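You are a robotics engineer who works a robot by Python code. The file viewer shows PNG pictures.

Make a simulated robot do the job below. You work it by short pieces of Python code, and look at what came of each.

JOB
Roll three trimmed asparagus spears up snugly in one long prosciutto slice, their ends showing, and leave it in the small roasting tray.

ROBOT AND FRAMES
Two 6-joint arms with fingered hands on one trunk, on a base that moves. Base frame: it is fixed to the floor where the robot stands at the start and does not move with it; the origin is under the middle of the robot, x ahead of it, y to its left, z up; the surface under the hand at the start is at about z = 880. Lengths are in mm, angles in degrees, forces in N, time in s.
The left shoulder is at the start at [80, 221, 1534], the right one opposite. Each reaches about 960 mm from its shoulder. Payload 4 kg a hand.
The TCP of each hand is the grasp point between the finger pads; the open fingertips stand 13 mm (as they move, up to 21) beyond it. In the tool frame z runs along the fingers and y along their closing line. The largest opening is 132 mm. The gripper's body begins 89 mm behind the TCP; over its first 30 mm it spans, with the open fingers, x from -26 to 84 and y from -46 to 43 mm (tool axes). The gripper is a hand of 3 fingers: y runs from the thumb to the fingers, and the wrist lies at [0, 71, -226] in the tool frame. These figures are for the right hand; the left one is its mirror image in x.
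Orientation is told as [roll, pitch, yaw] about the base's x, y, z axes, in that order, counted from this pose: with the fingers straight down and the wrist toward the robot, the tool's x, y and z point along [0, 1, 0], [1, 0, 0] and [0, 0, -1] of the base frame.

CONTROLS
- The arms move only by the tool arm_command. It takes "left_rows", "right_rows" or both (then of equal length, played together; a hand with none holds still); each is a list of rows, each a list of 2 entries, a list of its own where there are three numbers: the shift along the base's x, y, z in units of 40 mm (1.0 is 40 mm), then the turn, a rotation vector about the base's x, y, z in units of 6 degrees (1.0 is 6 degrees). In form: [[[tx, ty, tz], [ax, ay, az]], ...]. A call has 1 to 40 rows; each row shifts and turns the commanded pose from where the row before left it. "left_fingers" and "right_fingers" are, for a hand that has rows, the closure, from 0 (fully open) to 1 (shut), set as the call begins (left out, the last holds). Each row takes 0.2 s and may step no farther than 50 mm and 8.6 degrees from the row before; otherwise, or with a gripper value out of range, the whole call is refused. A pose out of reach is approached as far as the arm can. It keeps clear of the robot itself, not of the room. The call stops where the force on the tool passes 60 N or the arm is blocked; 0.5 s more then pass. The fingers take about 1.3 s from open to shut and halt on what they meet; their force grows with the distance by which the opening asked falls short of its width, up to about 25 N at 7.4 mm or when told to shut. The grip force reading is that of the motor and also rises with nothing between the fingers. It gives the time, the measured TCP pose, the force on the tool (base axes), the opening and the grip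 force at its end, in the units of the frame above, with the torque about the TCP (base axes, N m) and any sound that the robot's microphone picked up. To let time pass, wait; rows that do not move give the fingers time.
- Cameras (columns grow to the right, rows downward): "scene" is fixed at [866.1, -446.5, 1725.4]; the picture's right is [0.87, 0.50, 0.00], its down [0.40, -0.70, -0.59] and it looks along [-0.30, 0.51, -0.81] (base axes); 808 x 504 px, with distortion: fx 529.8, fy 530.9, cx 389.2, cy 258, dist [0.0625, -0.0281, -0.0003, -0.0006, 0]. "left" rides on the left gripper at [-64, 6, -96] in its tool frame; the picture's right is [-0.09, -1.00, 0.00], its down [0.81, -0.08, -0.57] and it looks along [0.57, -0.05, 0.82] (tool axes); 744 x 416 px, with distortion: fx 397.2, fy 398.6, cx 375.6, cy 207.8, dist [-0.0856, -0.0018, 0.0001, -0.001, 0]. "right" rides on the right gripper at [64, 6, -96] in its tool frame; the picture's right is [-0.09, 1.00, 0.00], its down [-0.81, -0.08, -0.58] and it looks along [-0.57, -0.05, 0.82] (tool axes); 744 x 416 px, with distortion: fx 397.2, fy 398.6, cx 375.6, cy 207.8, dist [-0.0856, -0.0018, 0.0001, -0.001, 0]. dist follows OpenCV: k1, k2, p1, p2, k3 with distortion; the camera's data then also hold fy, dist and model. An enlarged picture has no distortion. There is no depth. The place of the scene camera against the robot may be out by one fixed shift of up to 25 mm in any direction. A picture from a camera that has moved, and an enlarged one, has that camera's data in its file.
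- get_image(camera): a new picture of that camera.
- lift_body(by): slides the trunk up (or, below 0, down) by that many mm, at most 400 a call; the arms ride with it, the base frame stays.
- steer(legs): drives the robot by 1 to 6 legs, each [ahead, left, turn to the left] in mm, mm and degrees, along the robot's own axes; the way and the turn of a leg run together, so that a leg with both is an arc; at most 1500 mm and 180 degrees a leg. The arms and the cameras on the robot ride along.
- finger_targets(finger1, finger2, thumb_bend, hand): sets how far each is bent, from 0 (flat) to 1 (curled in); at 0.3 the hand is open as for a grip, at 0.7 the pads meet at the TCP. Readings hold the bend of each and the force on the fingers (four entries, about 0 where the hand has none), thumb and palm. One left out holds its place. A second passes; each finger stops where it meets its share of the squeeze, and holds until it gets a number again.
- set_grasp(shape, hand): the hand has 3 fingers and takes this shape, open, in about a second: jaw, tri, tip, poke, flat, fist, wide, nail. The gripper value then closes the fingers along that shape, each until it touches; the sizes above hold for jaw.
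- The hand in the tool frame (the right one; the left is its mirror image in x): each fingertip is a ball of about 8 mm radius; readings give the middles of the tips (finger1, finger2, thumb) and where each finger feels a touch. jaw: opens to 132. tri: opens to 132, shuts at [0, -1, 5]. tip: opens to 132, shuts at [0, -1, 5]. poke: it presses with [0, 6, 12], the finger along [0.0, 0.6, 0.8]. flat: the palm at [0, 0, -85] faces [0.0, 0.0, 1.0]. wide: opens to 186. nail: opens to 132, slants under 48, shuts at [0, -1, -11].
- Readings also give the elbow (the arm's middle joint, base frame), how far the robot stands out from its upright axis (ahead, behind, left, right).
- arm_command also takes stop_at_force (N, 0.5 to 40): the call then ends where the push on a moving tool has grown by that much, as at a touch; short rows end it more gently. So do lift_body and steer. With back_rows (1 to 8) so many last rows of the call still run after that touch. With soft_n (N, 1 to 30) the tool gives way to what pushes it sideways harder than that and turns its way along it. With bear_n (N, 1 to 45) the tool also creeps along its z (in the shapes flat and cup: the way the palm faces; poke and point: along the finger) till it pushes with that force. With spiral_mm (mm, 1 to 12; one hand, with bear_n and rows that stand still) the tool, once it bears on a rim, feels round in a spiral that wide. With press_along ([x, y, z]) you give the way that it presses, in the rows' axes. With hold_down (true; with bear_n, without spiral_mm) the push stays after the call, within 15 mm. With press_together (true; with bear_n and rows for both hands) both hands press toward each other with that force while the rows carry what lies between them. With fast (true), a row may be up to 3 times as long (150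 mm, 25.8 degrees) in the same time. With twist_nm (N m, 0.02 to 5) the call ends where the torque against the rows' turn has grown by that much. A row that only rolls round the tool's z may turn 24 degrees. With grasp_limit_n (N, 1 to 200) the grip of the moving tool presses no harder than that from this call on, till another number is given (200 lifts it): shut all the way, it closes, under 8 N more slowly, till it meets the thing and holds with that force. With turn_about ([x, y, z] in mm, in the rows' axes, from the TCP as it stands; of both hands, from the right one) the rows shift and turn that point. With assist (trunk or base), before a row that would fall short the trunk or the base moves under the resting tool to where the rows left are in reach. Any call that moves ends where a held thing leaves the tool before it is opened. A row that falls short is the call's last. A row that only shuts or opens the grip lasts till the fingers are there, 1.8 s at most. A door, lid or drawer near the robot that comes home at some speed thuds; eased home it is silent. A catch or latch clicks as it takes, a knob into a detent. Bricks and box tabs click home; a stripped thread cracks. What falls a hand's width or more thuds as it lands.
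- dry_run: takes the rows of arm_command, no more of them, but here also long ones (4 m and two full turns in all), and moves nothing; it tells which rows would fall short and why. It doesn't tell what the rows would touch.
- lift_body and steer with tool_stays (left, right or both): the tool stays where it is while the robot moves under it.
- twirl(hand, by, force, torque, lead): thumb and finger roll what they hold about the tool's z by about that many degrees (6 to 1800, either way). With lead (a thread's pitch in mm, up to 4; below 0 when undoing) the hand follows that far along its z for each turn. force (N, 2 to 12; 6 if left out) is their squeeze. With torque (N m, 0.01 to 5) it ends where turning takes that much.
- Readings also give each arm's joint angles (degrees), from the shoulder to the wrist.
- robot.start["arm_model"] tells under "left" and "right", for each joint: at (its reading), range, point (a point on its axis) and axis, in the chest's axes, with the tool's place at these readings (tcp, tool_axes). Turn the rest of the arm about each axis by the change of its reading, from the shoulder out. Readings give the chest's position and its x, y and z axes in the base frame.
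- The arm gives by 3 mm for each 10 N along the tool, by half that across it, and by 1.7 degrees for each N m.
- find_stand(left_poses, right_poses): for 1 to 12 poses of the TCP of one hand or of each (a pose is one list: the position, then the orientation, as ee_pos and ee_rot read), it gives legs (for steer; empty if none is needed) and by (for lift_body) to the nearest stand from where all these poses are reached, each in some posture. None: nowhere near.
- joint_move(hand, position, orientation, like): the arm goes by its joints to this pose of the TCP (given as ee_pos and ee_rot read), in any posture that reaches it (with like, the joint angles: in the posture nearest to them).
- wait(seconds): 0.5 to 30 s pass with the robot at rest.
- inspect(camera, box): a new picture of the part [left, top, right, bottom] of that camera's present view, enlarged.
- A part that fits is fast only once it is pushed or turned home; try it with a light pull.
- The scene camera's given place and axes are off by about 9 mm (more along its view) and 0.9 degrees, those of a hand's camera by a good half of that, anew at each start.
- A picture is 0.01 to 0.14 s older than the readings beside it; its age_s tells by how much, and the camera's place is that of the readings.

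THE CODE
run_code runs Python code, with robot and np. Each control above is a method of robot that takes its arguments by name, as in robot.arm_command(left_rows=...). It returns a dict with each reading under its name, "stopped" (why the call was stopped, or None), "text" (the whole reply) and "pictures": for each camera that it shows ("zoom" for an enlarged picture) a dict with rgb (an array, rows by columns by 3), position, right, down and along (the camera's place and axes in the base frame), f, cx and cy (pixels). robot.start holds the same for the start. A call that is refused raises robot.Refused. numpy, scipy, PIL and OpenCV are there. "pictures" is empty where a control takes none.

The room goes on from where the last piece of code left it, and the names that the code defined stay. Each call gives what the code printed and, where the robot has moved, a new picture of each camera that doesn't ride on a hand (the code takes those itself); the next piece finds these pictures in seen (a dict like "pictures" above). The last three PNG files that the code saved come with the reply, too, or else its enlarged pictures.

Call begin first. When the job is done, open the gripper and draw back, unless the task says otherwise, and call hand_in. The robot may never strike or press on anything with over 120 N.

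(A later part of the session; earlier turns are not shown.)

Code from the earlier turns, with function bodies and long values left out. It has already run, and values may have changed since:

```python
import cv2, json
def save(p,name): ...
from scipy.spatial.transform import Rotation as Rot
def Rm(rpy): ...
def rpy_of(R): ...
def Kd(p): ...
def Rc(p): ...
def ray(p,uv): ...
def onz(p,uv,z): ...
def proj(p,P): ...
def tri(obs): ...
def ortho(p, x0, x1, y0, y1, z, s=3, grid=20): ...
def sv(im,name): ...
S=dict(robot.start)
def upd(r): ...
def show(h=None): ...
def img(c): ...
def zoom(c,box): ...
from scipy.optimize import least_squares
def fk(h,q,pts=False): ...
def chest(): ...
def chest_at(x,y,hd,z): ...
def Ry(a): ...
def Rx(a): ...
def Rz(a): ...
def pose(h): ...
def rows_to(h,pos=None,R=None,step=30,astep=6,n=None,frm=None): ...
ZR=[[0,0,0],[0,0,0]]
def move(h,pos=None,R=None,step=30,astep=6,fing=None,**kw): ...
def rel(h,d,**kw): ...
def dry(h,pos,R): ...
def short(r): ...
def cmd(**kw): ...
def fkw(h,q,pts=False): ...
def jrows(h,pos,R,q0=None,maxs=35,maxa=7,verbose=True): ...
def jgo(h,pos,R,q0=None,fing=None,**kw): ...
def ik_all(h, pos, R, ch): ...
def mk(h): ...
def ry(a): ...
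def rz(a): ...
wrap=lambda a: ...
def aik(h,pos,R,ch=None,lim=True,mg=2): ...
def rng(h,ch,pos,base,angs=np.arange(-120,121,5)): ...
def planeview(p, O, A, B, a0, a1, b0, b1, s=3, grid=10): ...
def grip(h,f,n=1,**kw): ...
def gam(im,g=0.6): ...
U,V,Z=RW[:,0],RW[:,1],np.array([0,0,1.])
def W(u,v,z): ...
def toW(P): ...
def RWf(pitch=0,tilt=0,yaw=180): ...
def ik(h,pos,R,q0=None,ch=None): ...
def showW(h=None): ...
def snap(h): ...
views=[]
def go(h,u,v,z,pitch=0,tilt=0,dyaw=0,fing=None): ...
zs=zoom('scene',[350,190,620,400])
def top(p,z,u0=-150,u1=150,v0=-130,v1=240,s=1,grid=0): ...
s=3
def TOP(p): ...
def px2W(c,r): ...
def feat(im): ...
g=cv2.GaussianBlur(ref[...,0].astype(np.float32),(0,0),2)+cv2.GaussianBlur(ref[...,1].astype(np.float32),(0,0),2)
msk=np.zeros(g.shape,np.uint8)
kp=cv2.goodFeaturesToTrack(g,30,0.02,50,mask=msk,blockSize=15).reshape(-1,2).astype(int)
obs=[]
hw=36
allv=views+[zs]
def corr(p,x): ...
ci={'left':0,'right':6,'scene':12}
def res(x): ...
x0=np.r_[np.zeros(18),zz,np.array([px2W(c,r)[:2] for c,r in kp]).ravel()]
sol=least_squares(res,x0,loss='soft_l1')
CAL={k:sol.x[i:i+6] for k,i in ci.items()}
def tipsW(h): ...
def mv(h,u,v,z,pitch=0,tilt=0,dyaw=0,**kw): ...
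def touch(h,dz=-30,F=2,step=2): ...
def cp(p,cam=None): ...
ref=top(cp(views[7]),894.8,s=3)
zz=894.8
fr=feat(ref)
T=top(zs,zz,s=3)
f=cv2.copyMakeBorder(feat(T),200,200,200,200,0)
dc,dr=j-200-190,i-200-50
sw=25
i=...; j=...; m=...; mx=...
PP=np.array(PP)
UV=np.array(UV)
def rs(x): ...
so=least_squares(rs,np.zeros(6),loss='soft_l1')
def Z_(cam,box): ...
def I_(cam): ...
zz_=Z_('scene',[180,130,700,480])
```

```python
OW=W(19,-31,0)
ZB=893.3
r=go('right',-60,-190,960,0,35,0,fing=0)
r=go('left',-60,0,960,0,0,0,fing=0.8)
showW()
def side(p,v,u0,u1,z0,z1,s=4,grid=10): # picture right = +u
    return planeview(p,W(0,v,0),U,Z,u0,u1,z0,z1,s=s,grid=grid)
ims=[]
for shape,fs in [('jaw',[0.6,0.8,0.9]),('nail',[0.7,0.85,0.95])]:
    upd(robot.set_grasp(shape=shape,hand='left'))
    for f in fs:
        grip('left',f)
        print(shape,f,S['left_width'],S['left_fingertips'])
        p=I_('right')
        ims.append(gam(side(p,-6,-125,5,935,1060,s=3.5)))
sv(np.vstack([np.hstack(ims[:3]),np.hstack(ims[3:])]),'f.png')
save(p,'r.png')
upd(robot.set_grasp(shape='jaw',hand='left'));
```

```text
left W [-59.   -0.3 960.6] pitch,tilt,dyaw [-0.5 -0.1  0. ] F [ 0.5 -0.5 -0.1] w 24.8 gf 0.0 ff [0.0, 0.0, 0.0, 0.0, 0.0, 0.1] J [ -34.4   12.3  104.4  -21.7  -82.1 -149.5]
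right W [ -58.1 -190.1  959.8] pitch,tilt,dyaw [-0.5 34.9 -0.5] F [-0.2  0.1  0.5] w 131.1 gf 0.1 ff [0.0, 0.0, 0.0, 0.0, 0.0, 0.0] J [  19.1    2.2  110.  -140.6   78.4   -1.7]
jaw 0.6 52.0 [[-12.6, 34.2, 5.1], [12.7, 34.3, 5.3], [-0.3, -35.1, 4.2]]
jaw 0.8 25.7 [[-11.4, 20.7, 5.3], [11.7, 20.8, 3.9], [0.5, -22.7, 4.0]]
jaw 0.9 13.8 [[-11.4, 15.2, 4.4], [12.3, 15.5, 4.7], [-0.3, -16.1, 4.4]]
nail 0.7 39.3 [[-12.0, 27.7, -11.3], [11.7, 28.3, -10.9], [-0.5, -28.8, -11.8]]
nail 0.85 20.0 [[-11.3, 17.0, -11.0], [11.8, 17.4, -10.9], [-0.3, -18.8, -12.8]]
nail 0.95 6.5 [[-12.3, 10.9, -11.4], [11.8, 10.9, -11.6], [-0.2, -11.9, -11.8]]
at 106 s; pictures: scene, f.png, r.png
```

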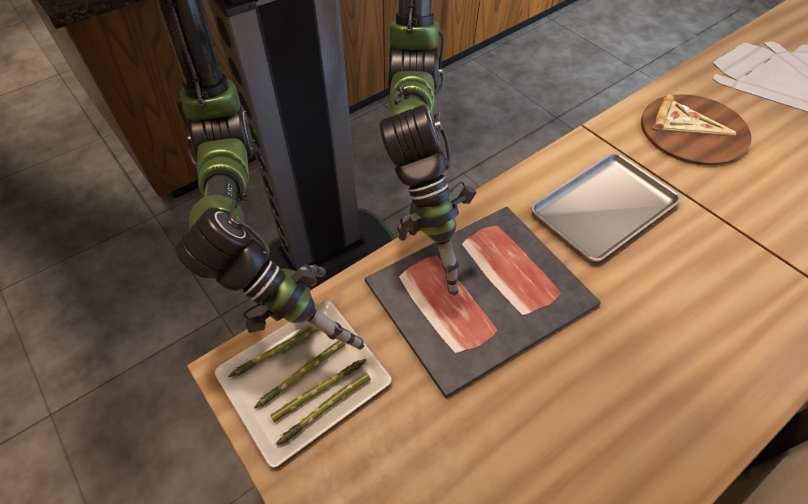

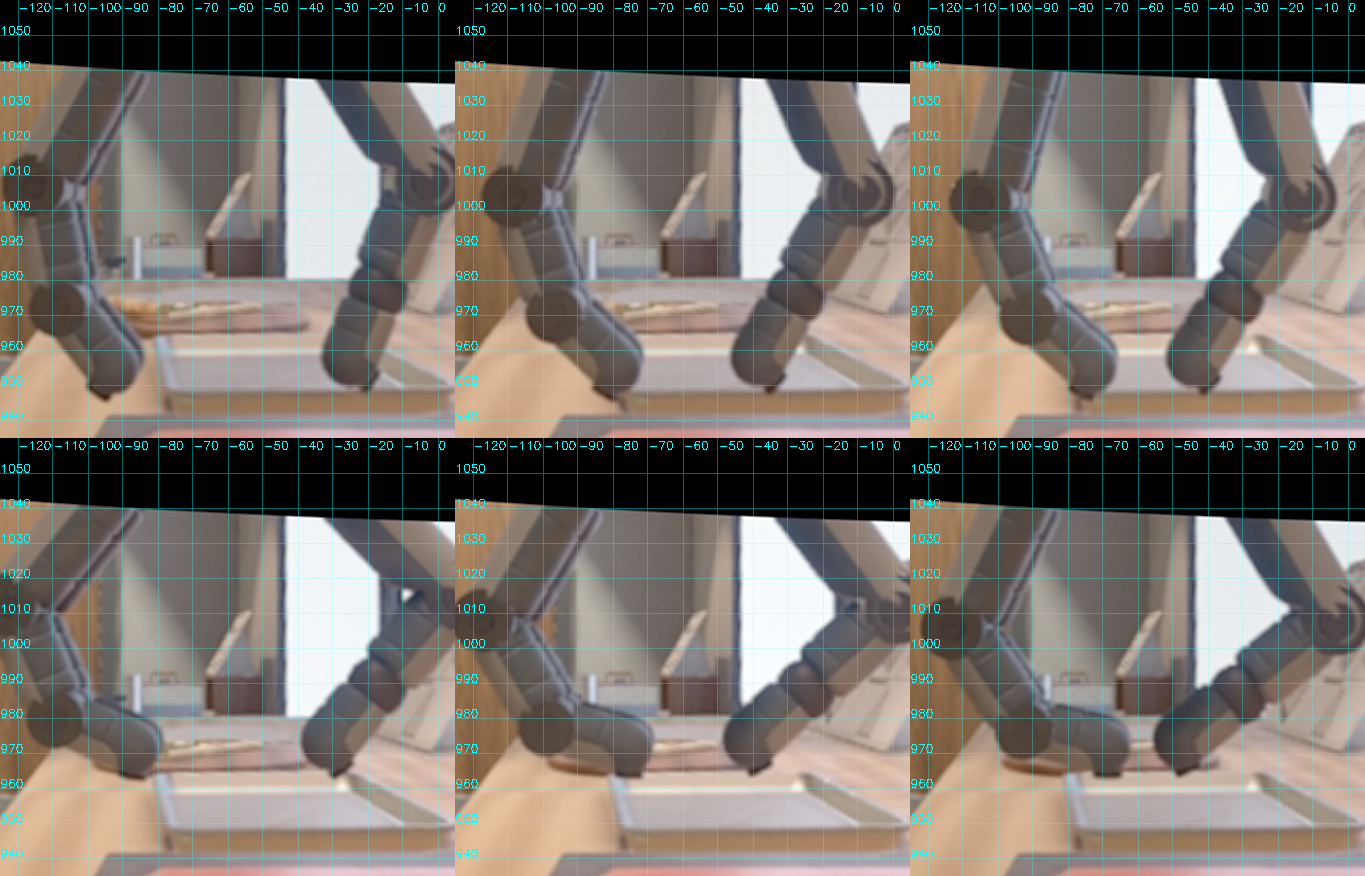

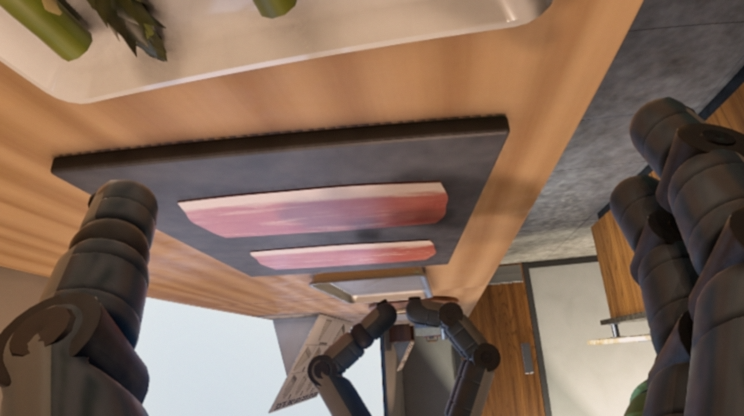

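```python
mv('right',-50,-160,935,0,28,0)
mv('left',-75,0,925,fing=0.85)
def flipv(p): return np.ascontiguousarray(np.asarray(p['rgb'])[::-1,::-1]).astype(np.uint8)
def zat(cam,P,w=200,h=None):
    p=I_(cam);c=proj(p,P)[0];H,Wd=p['rgb'].shape[:2];h=h or w*H/Wd
    x0=np.clip(c[0]-w/2,0,Wd-w);y0=np.clip(c[1]-h/2,0,H-h)
    return Z_(cam,[x0,y0,x0+w,y0+h])
r=touch('left',-25,2,1.5);showW('left');print(tipsW('left'))
r=cmd(left_rows=[ZR]*5,bear_n=3);showW('left');print(tipsW('left'))
a=zat('right',W(-65,0,900),300)
rel('left',[0,0,12],step=3)
b=zat('right',W(-65,0,900),300)
sv(np.vstack([flipv(a),flipv(b)]),'a.png')
```

```text
STOPPED: stopped in row 14 (left hand): the force on the tool changed by as much as was asked; the commanded pose now lies on the row's line, as far along as the tool got
NOTE: ["stopped in row 14 (left hand): the force on the tool changed by as much as was asked; the commanded pose now lies on the row's line, as far along as the tool got"]
left W [-74.4   0.1 908.3] pitch,tilt,dyaw [-0.3 -0.  -0.1] F [-0.2  0.1 -0.3] w 20.1 gf 0.0 ff [0.0, 0.0, 0.1, 0.0, 0.0, 0.1] J [ -35.6    8.3  100.6  -22.9  -75.3 -145.4]
[[-92.   12.6 902.5]
 [-92.1 -12.1 903.6]
 [-55.2   0.1 904.7]]
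left W [-74.8   0.2 908.1] pitch,tilt,dyaw [-0.3 -0.1  0. ] F [ 0.9 -0.6  2.1] w 20.6 gf 0.1 ff [0.0, 0.1, 0.0, 0.0, 0.0, 0.1] J [ -35.6    8.2  100.6  -22.9  -75.2 -145.3]
[[-92.4  12.7 902.3]
 [-92.5 -12.  903.4]
 [-55.7   0.2 904.5]]
at 114 s; pictures: scene, a.png
```

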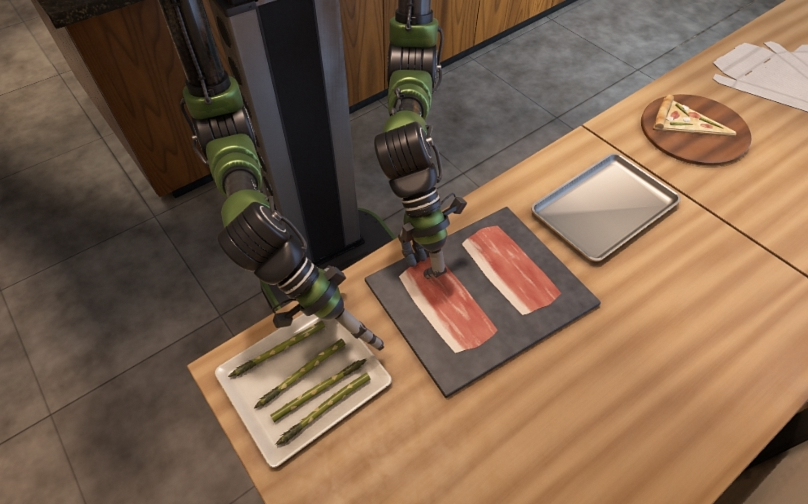

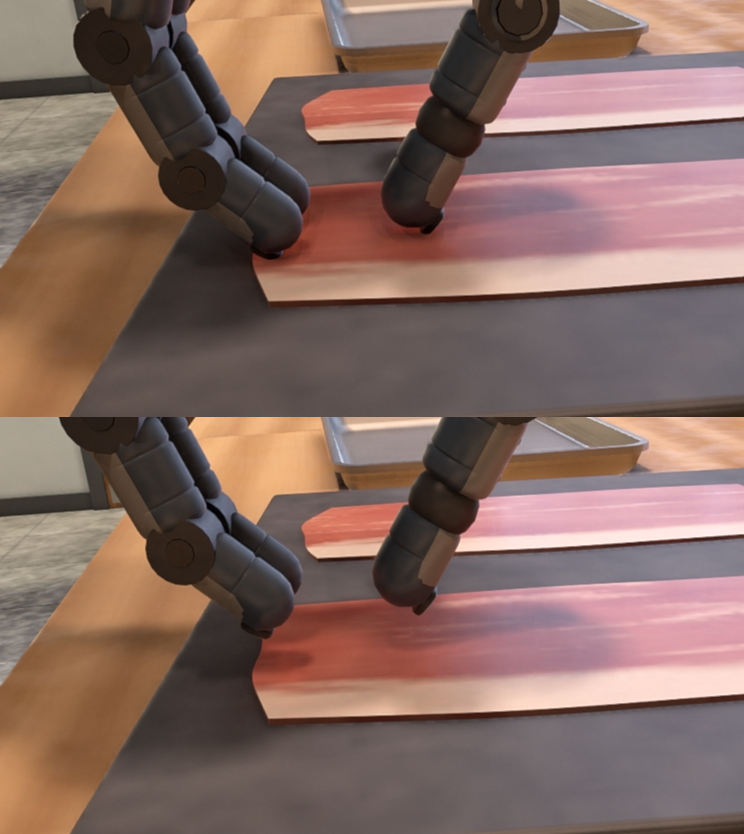

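```python
mv('left',-86,0,912,step=5)
r=touch('left',-10,2,1);print(tipsW('left'))
ims=[]
def look(u=-75,v=0,z=902,w=260): 
    return flipv(zat('right',W(u,v,z),w))
ims.append(look())
for f in [0.9,0.95,1.0]:
    r=cmd(left_rows=[ZR]*5,left_fingers=f,bear_n=3,grasp_limit_n=5);showW('left');print(tipsW('left'))
    ims.append(look())
def grid2(ims,n=2):
    ims=list(ims)
    while len(ims)%n: ims.append(ims[0]*0)
    return np.vstack([np.hstack(ims[i:i+n]) for i in range(0,len(ims),n)])
sv(grid2(ims),'a.png')
```

```text
STOPPED: stopped in row 10 (left hand): the force on the tool changed by as much as was asked; the commanded pose now lies on the row's line, as far along as the tool got
NOTE: ["stopped in row 10 (left hand): the force on the tool changed by as much as was asked; the commanded pose now lies on the row's line, as far along as the tool got"]
[[-102.5   13.8  899.3]
 [-102.3  -10.8  900.5]
 [ -65.6    1.6  901.4]]
left W [-84.4   1.2 905.2] pitch,tilt,dyaw [-0.4  0.   0.5] F [ 0.2 -0.1  4.7] w 10.9 gf 1.3 ff [0.0, 0.0, 0.0, 0.0, 0.1, 0.0] J [ -36.3    6.8  102.2  -23.5  -75.8 -144.4]
[[-97.5  13.5 900.3]
 [-97.8 -10.9 900.3]
 [-72.7   1.1 901.6]]
left W [-84.4   1.2 906.8] pitch,tilt,dyaw [-0.4  0.   0.5] F [0.9 0.6 5.2] w 5.7 gf 1.0 ff [0.1, 0.0, 0.0, 0.0, 0.1, 0.0] J [ -36.3    6.9  102.1  -23.5  -75.8 -144.4]
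[[-95.3  13.3 902.8]
 [-93.8 -11.1 901.7]
 [-75.4   0.8 903.9]]
left W [-84.4   1.9 905.5] pitch,tilt,dyaw [-0.4  0.   0.5] F [ 0.9 -0.8  3.2] w 6.1 gf 4.4 ff [0.0, 0.0, 0.0, 0.0, 0.1, 0.0] J [ -36.3    6.8  102.1  -23.5  -75.7 -144.4]
[[-93.   13.5 901.1]
 [-93.1 -10.9 901.6]
 [-76.3   2.4 903.8]]
at 123 s; pictures: scene, a.png
```

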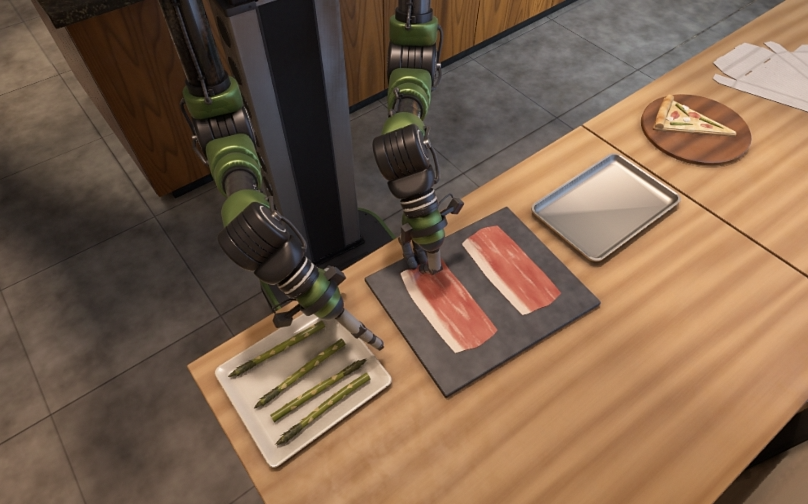

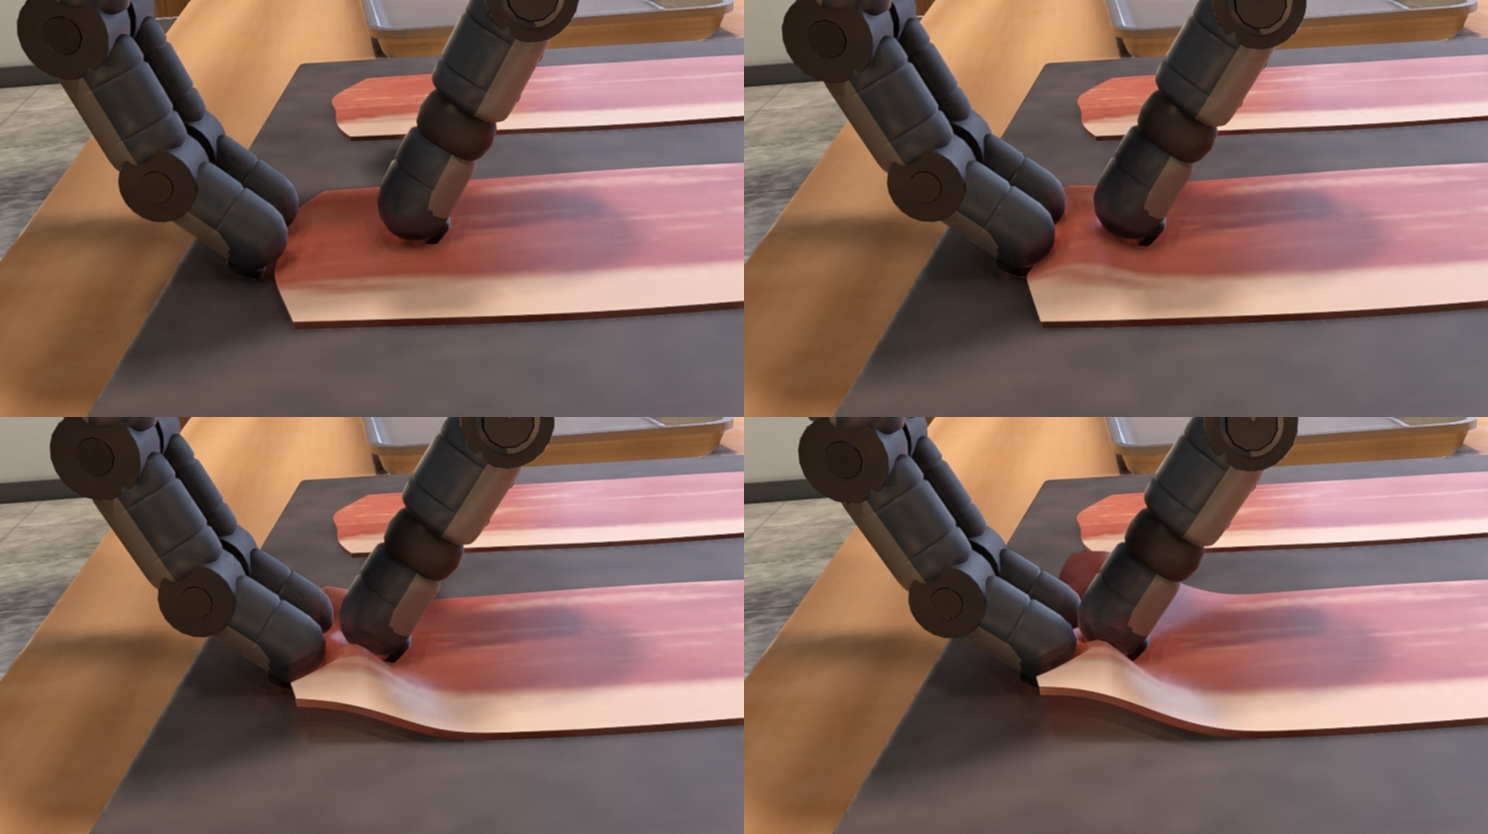

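```python
ims=[]
mv('left',-83,1,915,step=3);showW('left');ims.append(look(-60,0,910,320))
mv('left',-75,1,930,step=3);showW('left');ims.append(look(-60,0,910,320))
mv('left',-62,1,945,step=3);showW('left');ims.append(look(-60,0,915,320))
ims.append(flipv(I_('left')))
sv(grid2(ims),'a.png')
save(Z_('scene',[380,210,530,370]),'s.png')
```

```text
STOPPED: stopped in row 4 (left hand): the held thing left the tool; the commanded pose is now the measured one
NOTE: ['stopped in row 4 (left hand): the held thing left the tool; the commanded pose is now the measured one']
left W [-83.7   1.3 911.2] pitch,tilt,dyaw [ 0.2 -0.3 -0.1] F [0.2 0.  0.6] w 0.1 gf 3.1 ff [0.0, 0.0, 0.1, 0.1, 0.0, 0.0] J [ -35.9    7.3  102.6  -22.4  -76.7 -145.5]
left W [-74.6   0.4 929.9] pitch,tilt,dyaw [-0.2 -0.2  0. ] F [ 0.6 -0.3 -0.3] w 0.1 gf 5.0 ff [0.0, 0.0, 0.0, 0.1, 0.0, 0.0] J [ -35.4    8.9  103.8  -22.3  -78.7 -146.9]
left W [-61.9   2.3 945.3] pitch,tilt,dyaw [0.2 0.1 0. ] F [-0.3 -0.4 -0.2] w 0.1 gf 5.4 ff [0.0, 0.0, 0.1, 0.0, 0.0, 0.1] J [ -34.4   11.3  103.2  -21.5  -80.6 -148.7]
Traceback (most recent call last):
  File "code23", line 7, in <module>
    sv(grid2(ims),'a.png')
       ~~~~~^^^^^
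  File "code22", line 14, in grid2
    return np.vstack([np.hstack(ims[i:i+n]) for i in range(0,len(ims),n)])
                      ~~~~~~~~~^^^^^^^^^^^^
ValueError: all the input array dimensions except for the concatenation axis must match exactly, but along dimension 0, the array at index 0 has size 417 and the array at index 1 has size 416
at 128 s; pictures: scene, 167_zoom.png, 170_zoom.png, 173_zoom.png
```

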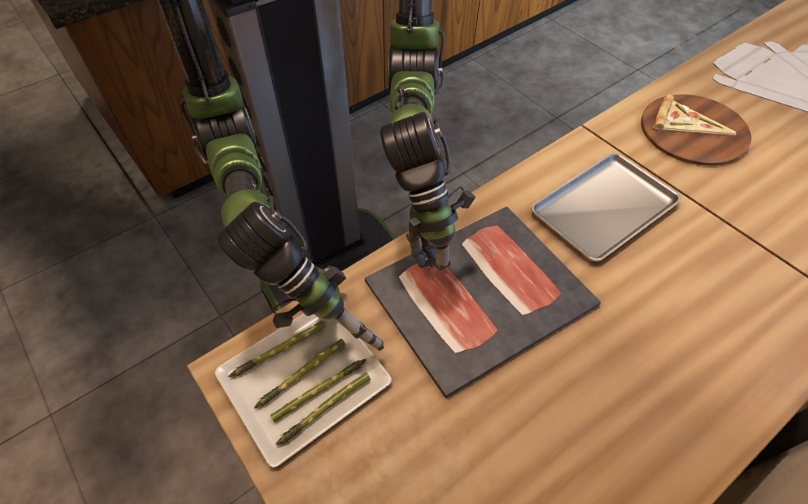

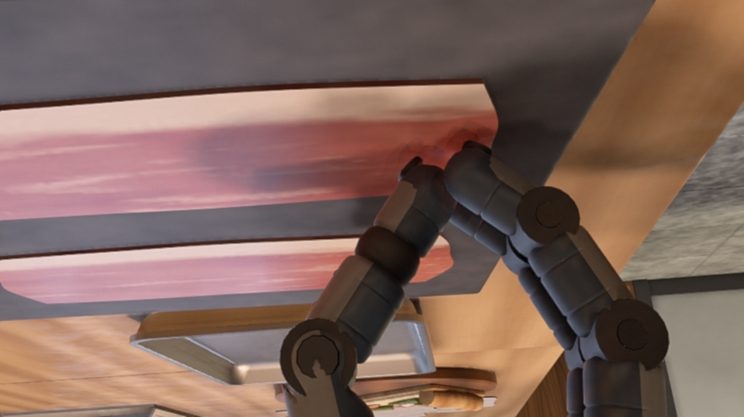

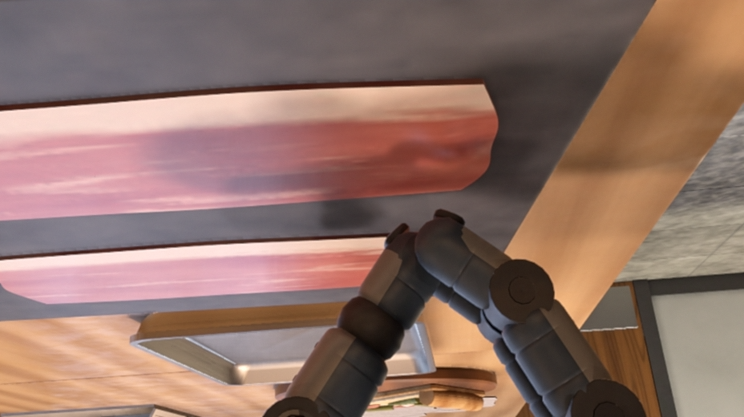

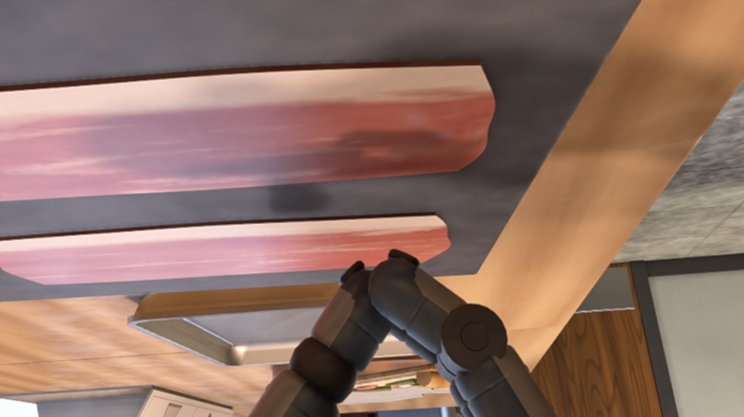

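```python
def grid2(ims,n=2):
    ims=[cv2.resize(i,(744,416)) for i in ims]
    while len(ims)%n: ims.append(ims[0]*0)
    return np.vstack([np.hstack(ims[i:i+n]) for i in range(0,len(ims),n)])
def cmd(**kw):
    r=upd(robot.arm_command(**kw))
    known=('clock','left_','right_','trunk travel','robot x','stands out','chest ','left joints allow','right joints allow')
    ex=[l for l in r['text'].split('\n') if l.strip() and not l.startswith(known)]
    if ex: print('NOTE:',[e[:160] for e in ex])
    elif r.get('stopped'): print('STOPPED:',r['stopped'])
    r['extra']=ex
    return r
def fo(w): return float(np.clip(1-w/131.,0,1))
mv('left',-79,0,914,step=8,fing=fo(32))
r=touch('left',-12,2,1);print(tipsW('left'))
ims=[look()]
for f in [fo(16),1.0]:
    r=cmd(left_rows=[ZR]*6,left_fingers=f,bear_n=3,grasp_limit_n=6);showW('left');print(tipsW('left'))
    ims.append(look())
r=rel('left',[0,0,10],step=2);showW('left');ims.append(look())
sv(grid2(ims),'a.png')
```

```text
NOTE: ["stopped in row 11 (left hand): the force on the tool changed by as much as was asked; the commanded pose now lies on the row's line, as far along as the tool go"]
[[-102.2    9.4  902.4]
 [-102.3  -14.4  901.8]
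 [ -53.7   -2.1  902.5]]
left W [-80.3  -2.4 906.6] pitch,tilt,dyaw [-0.2 -0.2 -0.1] F [0.3 0.6 3.2] w 13.0 gf 0.8 ff [0.1, 0.5, 0.0, 0.0, 0.0, 0.0] J [ -36.     7.7  101.   -23.   -75.3 -144.9]
[[-92.4   9.6 902.9]
 [-93.4 -14.2 901.8]
 [-67.   -2.7 903.1]]
left W [-79.   -2.3 905.9] pitch,tilt,dyaw [-0.3 -0.2 -0.1] F [1.3 0.3 2.3] w 6.4 gf 5.7 ff [0.1, 0.1, 0.0, 0.0, 0.0, 0.0] J [ -36.     7.7  101.   -22.9  -75.2 -144.9]
[[-85.7   9.4 901.4]
 [-86.1 -14.1 902.2]
 [-70.2  -1.6 903.6]]
left W [-79.9  -1.4 914.7] pitch,tilt,dyaw [-0.2 -0.2 -0.1] F [-0.  -0.1  0.7] w 6.4 gf 5.8 ff [0.0, 0.1, 0.0, 0.0, 0.1, 0.0] J [ -36.     8.   102.2  -22.7  -76.7 -145.6]
at 138 s; pictures: scene, a.png
```

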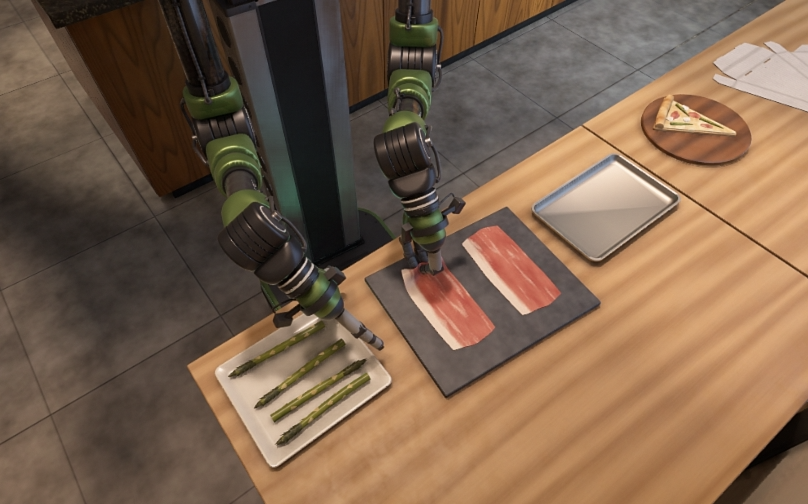

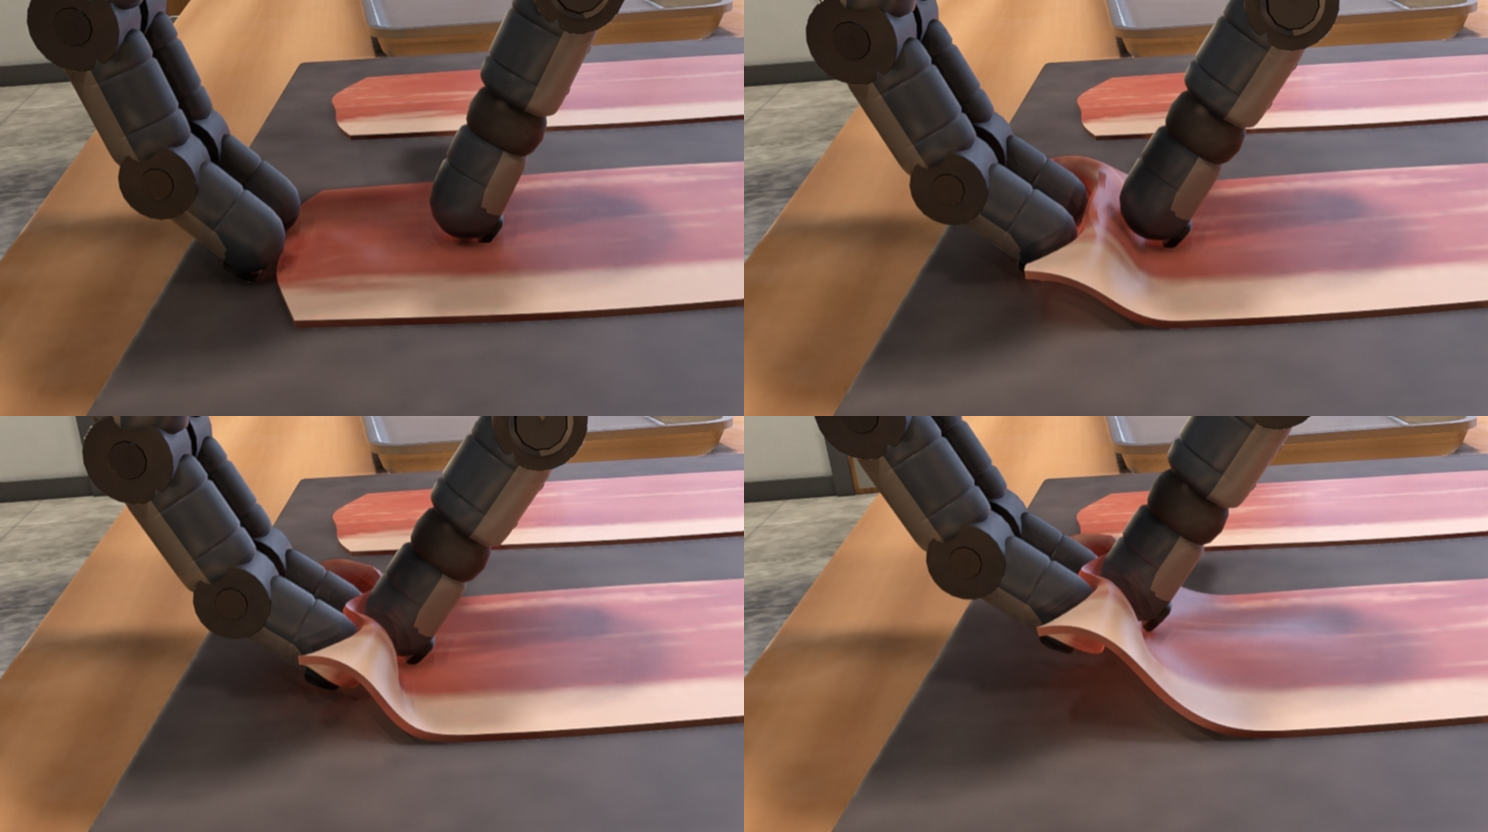

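```python
ims=[]
mv('left',-72,0,935,step=4);showW('left');ims.append(look(-50,0,915,340))
mv('left',-50,0,955,step=4);showW('left');ims.append(look(-50,0,920,340))
mv('left',-15,0,955,step=4);showW('left');ims.append(look(-30,0,920,340))
ims.append(flipv(I_('left')))
sv(grid2(ims),'a.png')
save(Z_('scene',[380,210,530,370]),'s.png')
```

```text
left W [-70.4  -1.1 934.3] pitch,tilt,dyaw [-0.1 -0.1 -0.1] F [-0.5  0.2 -0.3] w 6.4 gf 6.2 ff [0.0, 0.0, 0.1, 0.0, 0.1, 0.0] J [ -35.3    9.7  103.5  -22.1  -79.2 -147.4]
left W [-51.    0.4 957.1] pitch,tilt,dyaw [0.  0.2 0.2] F [ 0.3 -0.4  0.2] w 6.3 gf 6.2 ff [0.1, 0.0, 0.0, 0.0, 0.1, 0.0] J [ -33.8   13.4  102.5  -21.5  -81.6 -149.7]
left W [-14.8   1.2 954.5] pitch,tilt,dyaw [0.1 0.4 0.1] F [ 0.6 -0.6 -0.6] w 6.3 gf 6.5 ff [0.0, 0.0, 0.0, 0.1, 0.1, 0.0] J [ -31.3   17.6   96.2  -20.2  -78.9 -151. ]
at 144 s; pictures: scene, a.png, s.png
```

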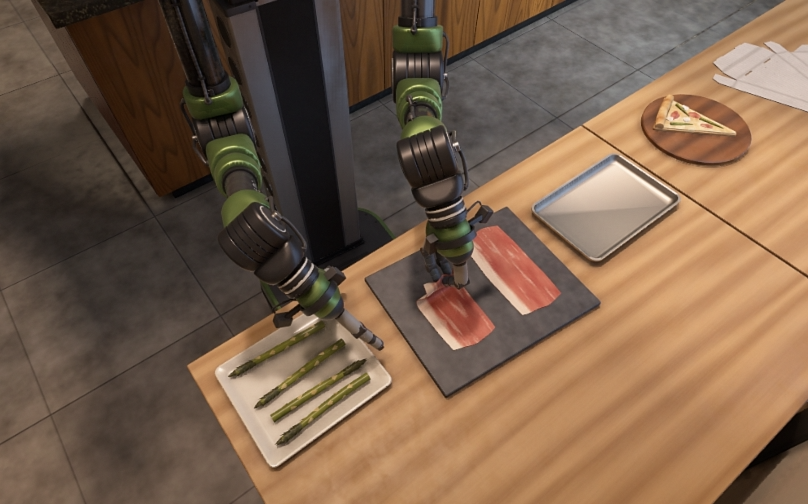

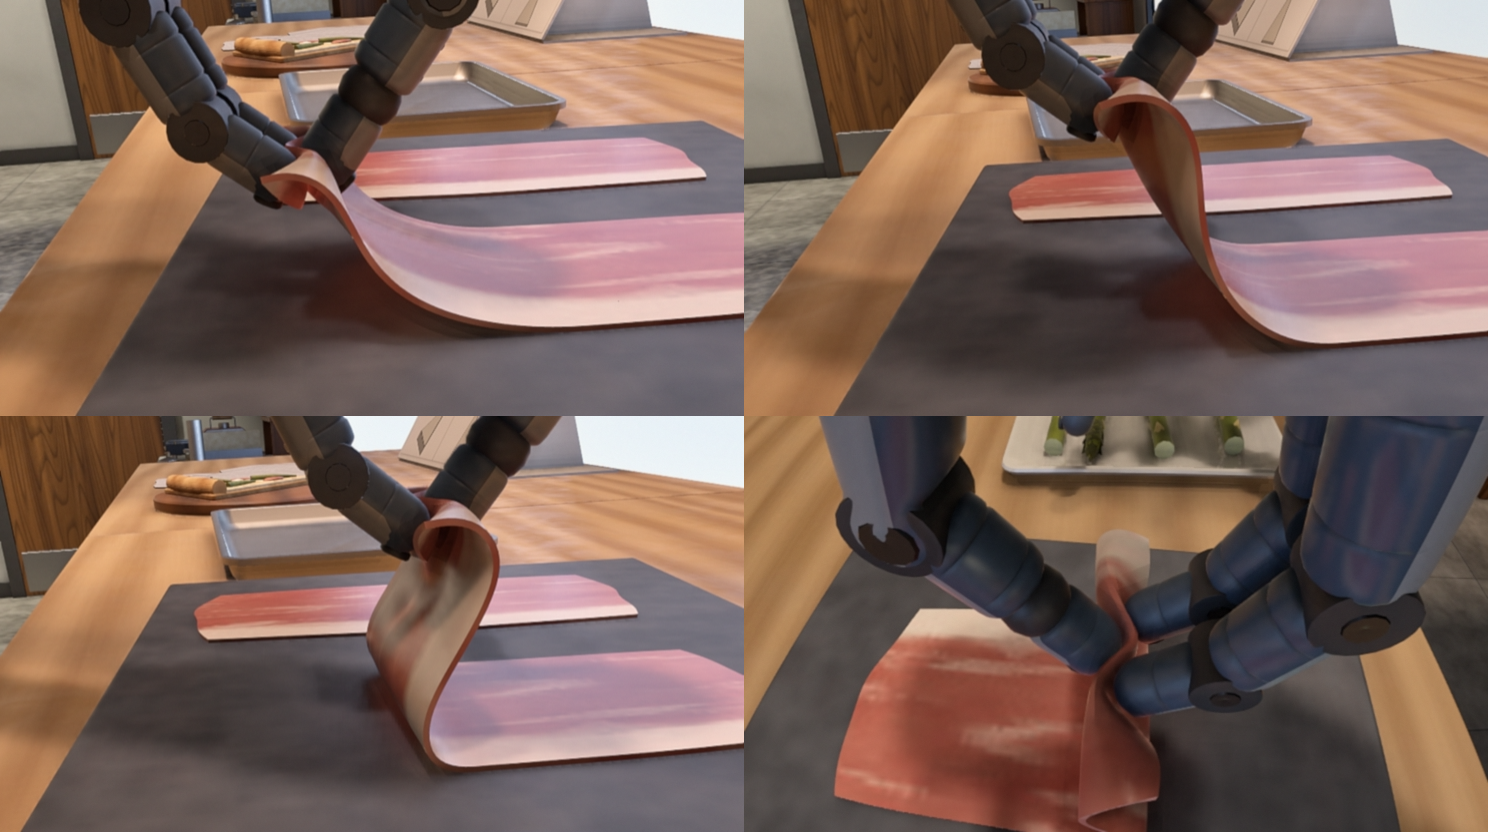

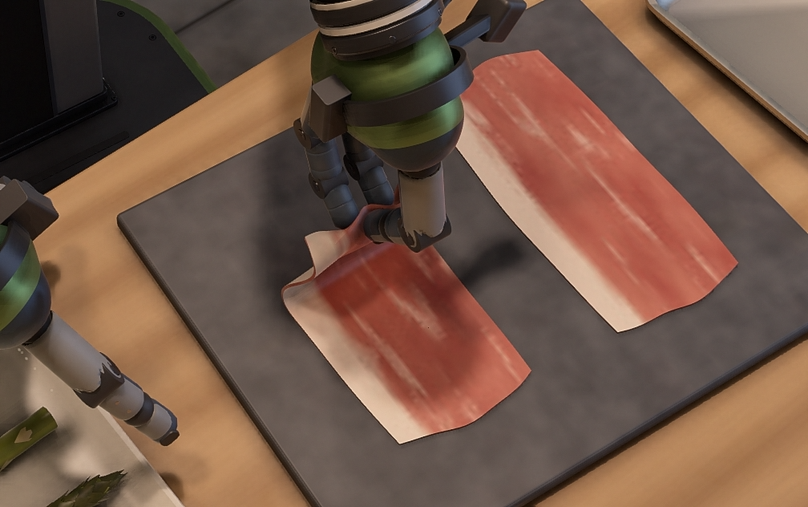

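```python
mv('left',-50,0,955,step=6)
mv('left',-75,0,928,step=6)
mv('left',-88,0,913,step=4)
mv('right',-80,-165,935,0,28,0)
mv('left',-112,0,911,step=3);showW('left')
ims=[look(-100,0,905,320)]
cmd(left_rows=[ZR]*4,left_fingers=fo(25))
ims.append(look(-100,0,905,320))
rel('left',[0,0,35],step=6)
ims.append(look(-100,0,905,320))
ims.append(flipv(I_('left')))
sv(grid2(ims),'a.png')
zz_=Z_('scene',[350,190,620,400])
sv(top(zz_,895,-180,160,-120,220,s=2.5,grid=10),'o.png')
```

```text
left W [-111.1   -1.5  913. ] pitch,tilt,dyaw [-0.1  0.1 -0.1] F [-0.1 -0.3 -0.9] w 6.3 gf 5.9 ff [0.0, 0.0, 0.0, 0.0, 0.0, 0.0] J [ -38.7    4.3  106.5  -24.3  -78.5 -143.6]
at 156 s; pictures: scene, a.png, o.png
```

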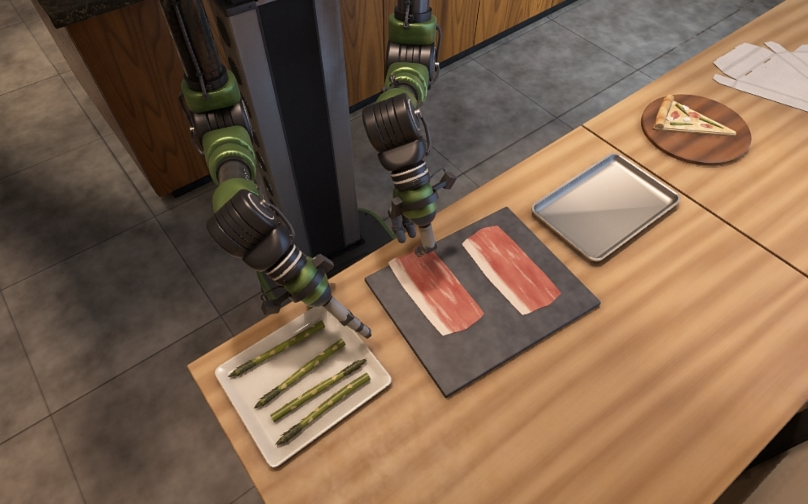

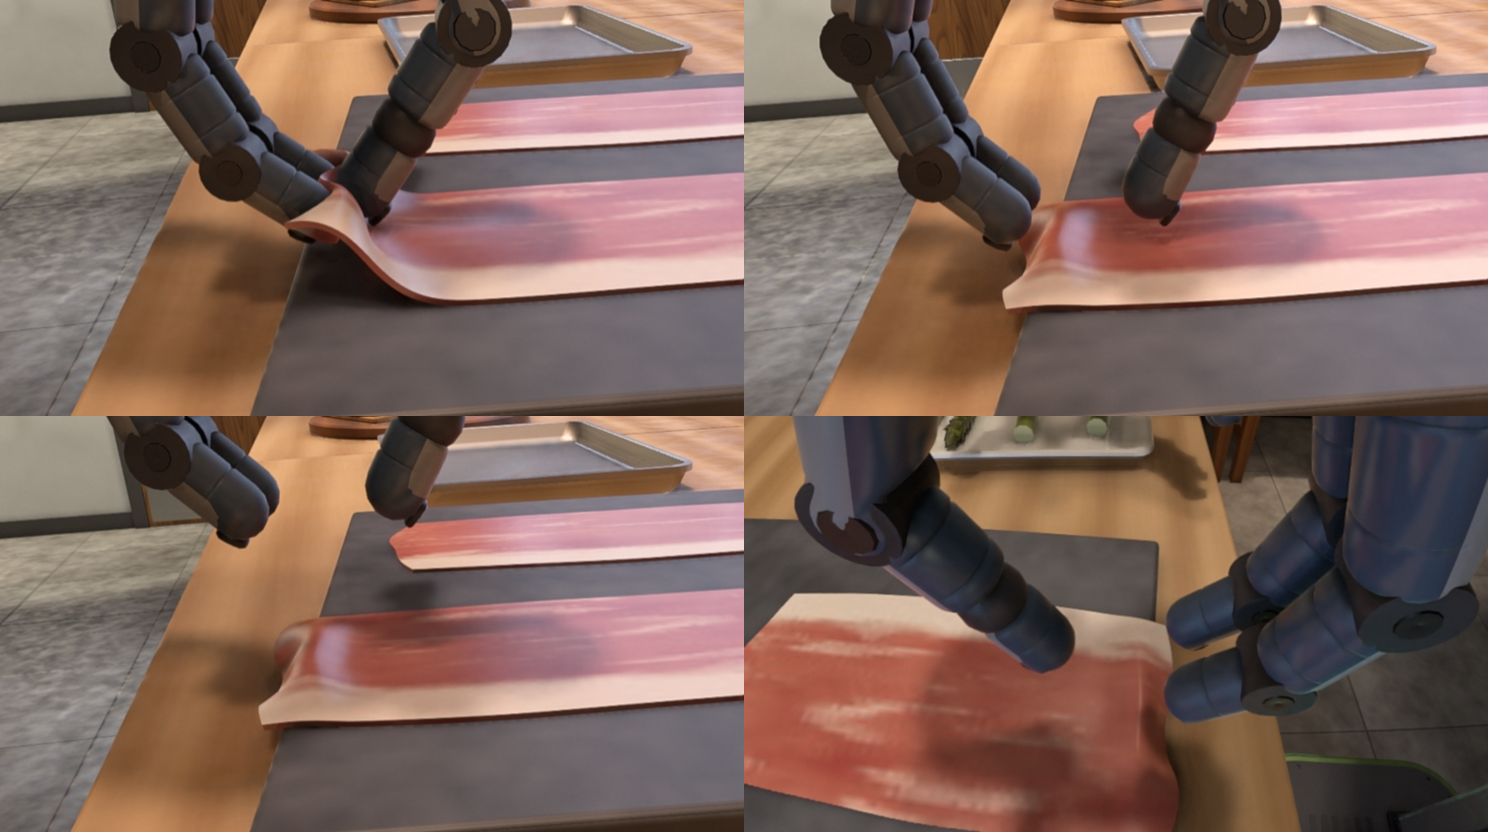

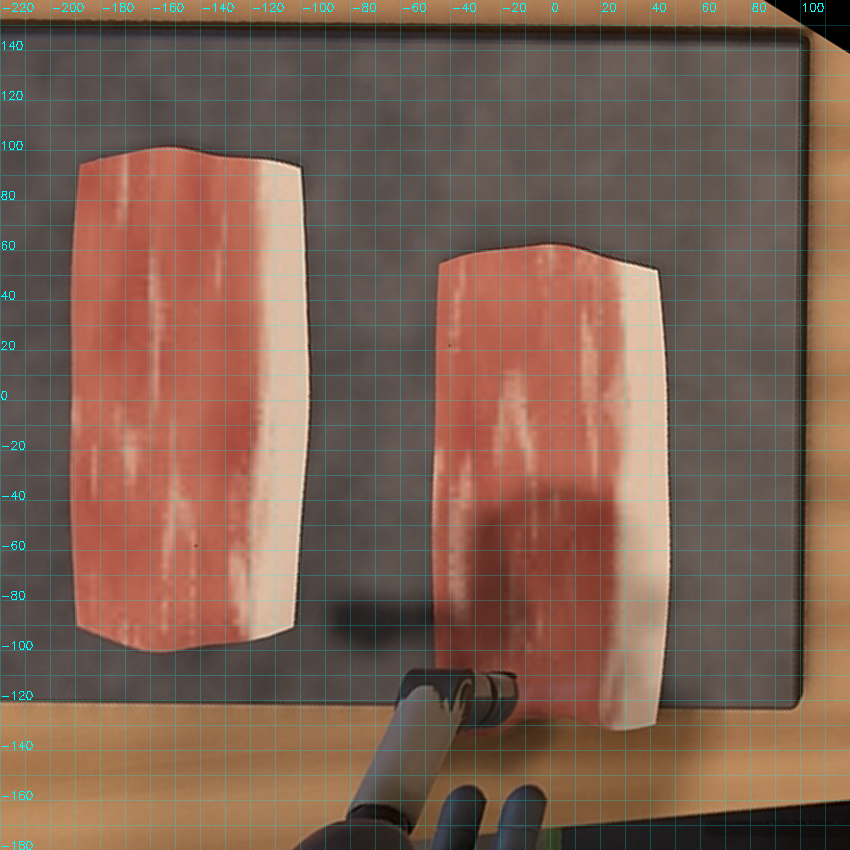

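```python
mv('left',-112,0,975,step=15,fing=fo(60))
mv('right',-135,-135,925,0,38,0)
ims=[look(-122,-10,893,200)]
upd(robot.wait(seconds=10))
ims.append(look(-122,-10,893,200))
ims.append(flipv(zat('left',W(-122,0,893),250)))
ims.append(flipv(I_('right')))
sv(grid2(ims),'a.png');showW()
```

```text
left W [-112.3   -1.3  975.1] pitch,tilt,dyaw [-0.1  0.2 -0.1] F [ 0.  -0.9 -0.3] w 60.0 gf 0.1 ff [0.0, 0.0, 0.0, 0.0, 0.0, 0.1] J [ -38.8    7.4  113.7  -23.8  -87.9 -147.8]
right W [-135.5 -133.1  924.4] pitch,tilt,dyaw [-0.  38.2  0.1] F [ 0.7 -0.2  0.2] w 131.1 gf 0.1 ff [0.0, 0.0, 0.0, 0.0, 0.0, 0.1] J [  15.6  -12.4  117.5 -138.4   71.1   -2.9]
at 168 s; pictures: scene, a.png
```

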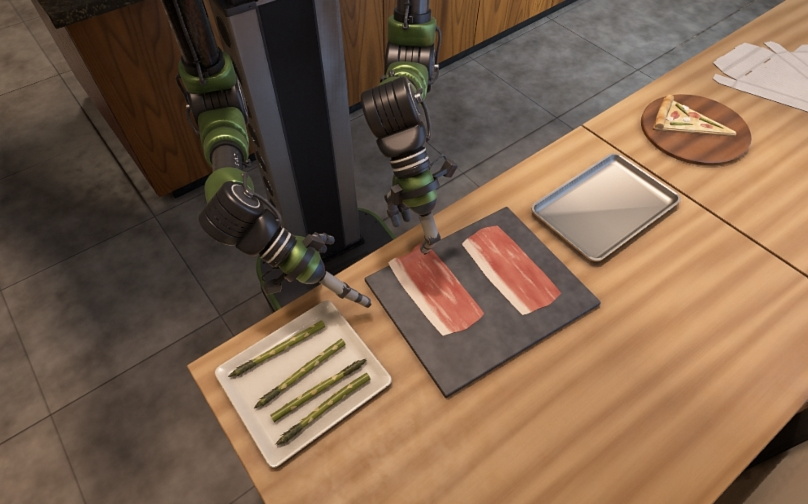

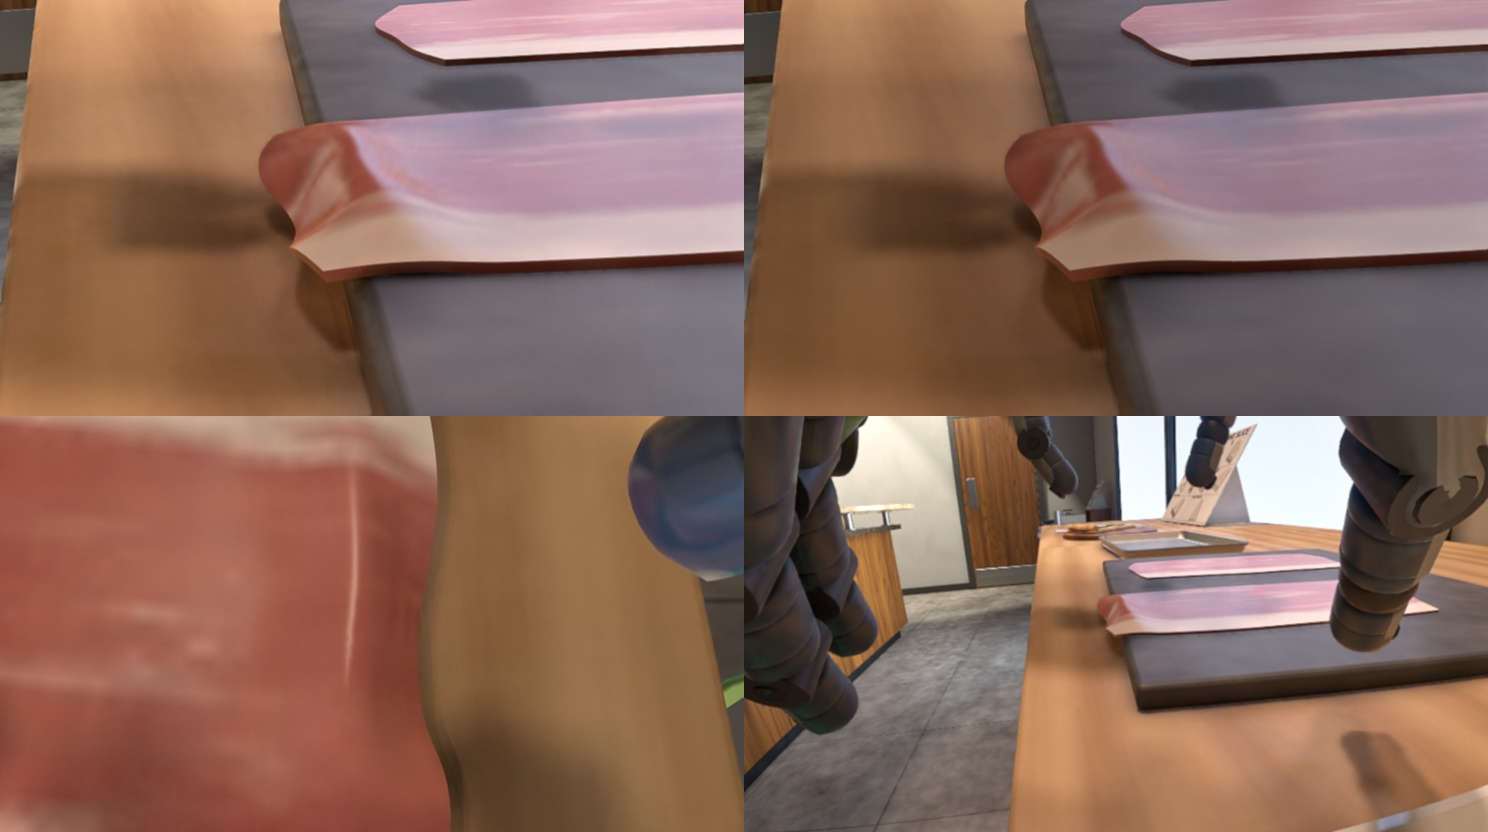

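```python
mv('right',30,-160,940,0,28,0)
mv('left',39,0,930,3,step=20,fing=fo(32))
mv('left',39,0,914,3,step=6)
r=touch('left',-12,2,1);print(tipsW('left'))
ims=[look(35,0,902)]
for f in [fo(16),1.0]:
    r=cmd(left_rows=[ZR]*6,left_fingers=f,bear_n=3,grasp_limit_n=6);showW('left');print(tipsW('left'))
    ims.append(look(35,0,902))
r=rel('left',[0,0,10],step=2);showW('left');ims.append(look(35,0,902))
sv(grid2(ims),'a.png')
```

```text
NOTE: ["stopped in row 8 (left hand): the force on the tool changed by as much as was asked; the commanded pose now lies on the row's line, as far along as the tool got"]
[[ 14.   12.1 903.7]
 [ 14.1 -11.3 903. ]
 [ 63.7   1.  902. ]]
left W [ 37.7   1.5 908.7] pitch,tilt,dyaw [2.9 0.1 0.3] F [-2.1 -0.3  5. ] w 16.3 gf 0.0 ff [0.0, 0.1, 0.0, 0.0, 0.1, 0.1] J [ -27.7   24.6   78.1  -17.5  -69.8 -150.9]
[[ 21.   12.6 905.1]
 [ 21.2 -10.6 904.6]
 [ 54.3   2.3 903.6]]
left W [ 38.3   2.  907.7] pitch,tilt,dyaw [ 3.  -0.   0.3] F [ 0.9 -1.1  2.2] w 0.1 gf 6.0 ff [0.0, 0.1, 0.0, 0.0, 0.1, 0.1] J [ -27.6   24.6   78.3  -17.5  -69.9 -151. ]
[[ 36.   14.2 902.3]
 [ 36.  -10.1 902.5]
 [ 43.3   2.  903.2]]
left W [ 39.1   2.  917.5] pitch,tilt,dyaw [ 3.1 -0.1  0.3] F [-0.8 -0.2 -0.2] w 0.1 gf 6.2 ff [0.0, 0.1, 0.0, 0.0, 0.0, 0.0] J [ -27.7   24.9   79.3  -17.3  -71.3 -151.4]
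at 181 s; pictures: scene, a.png
```

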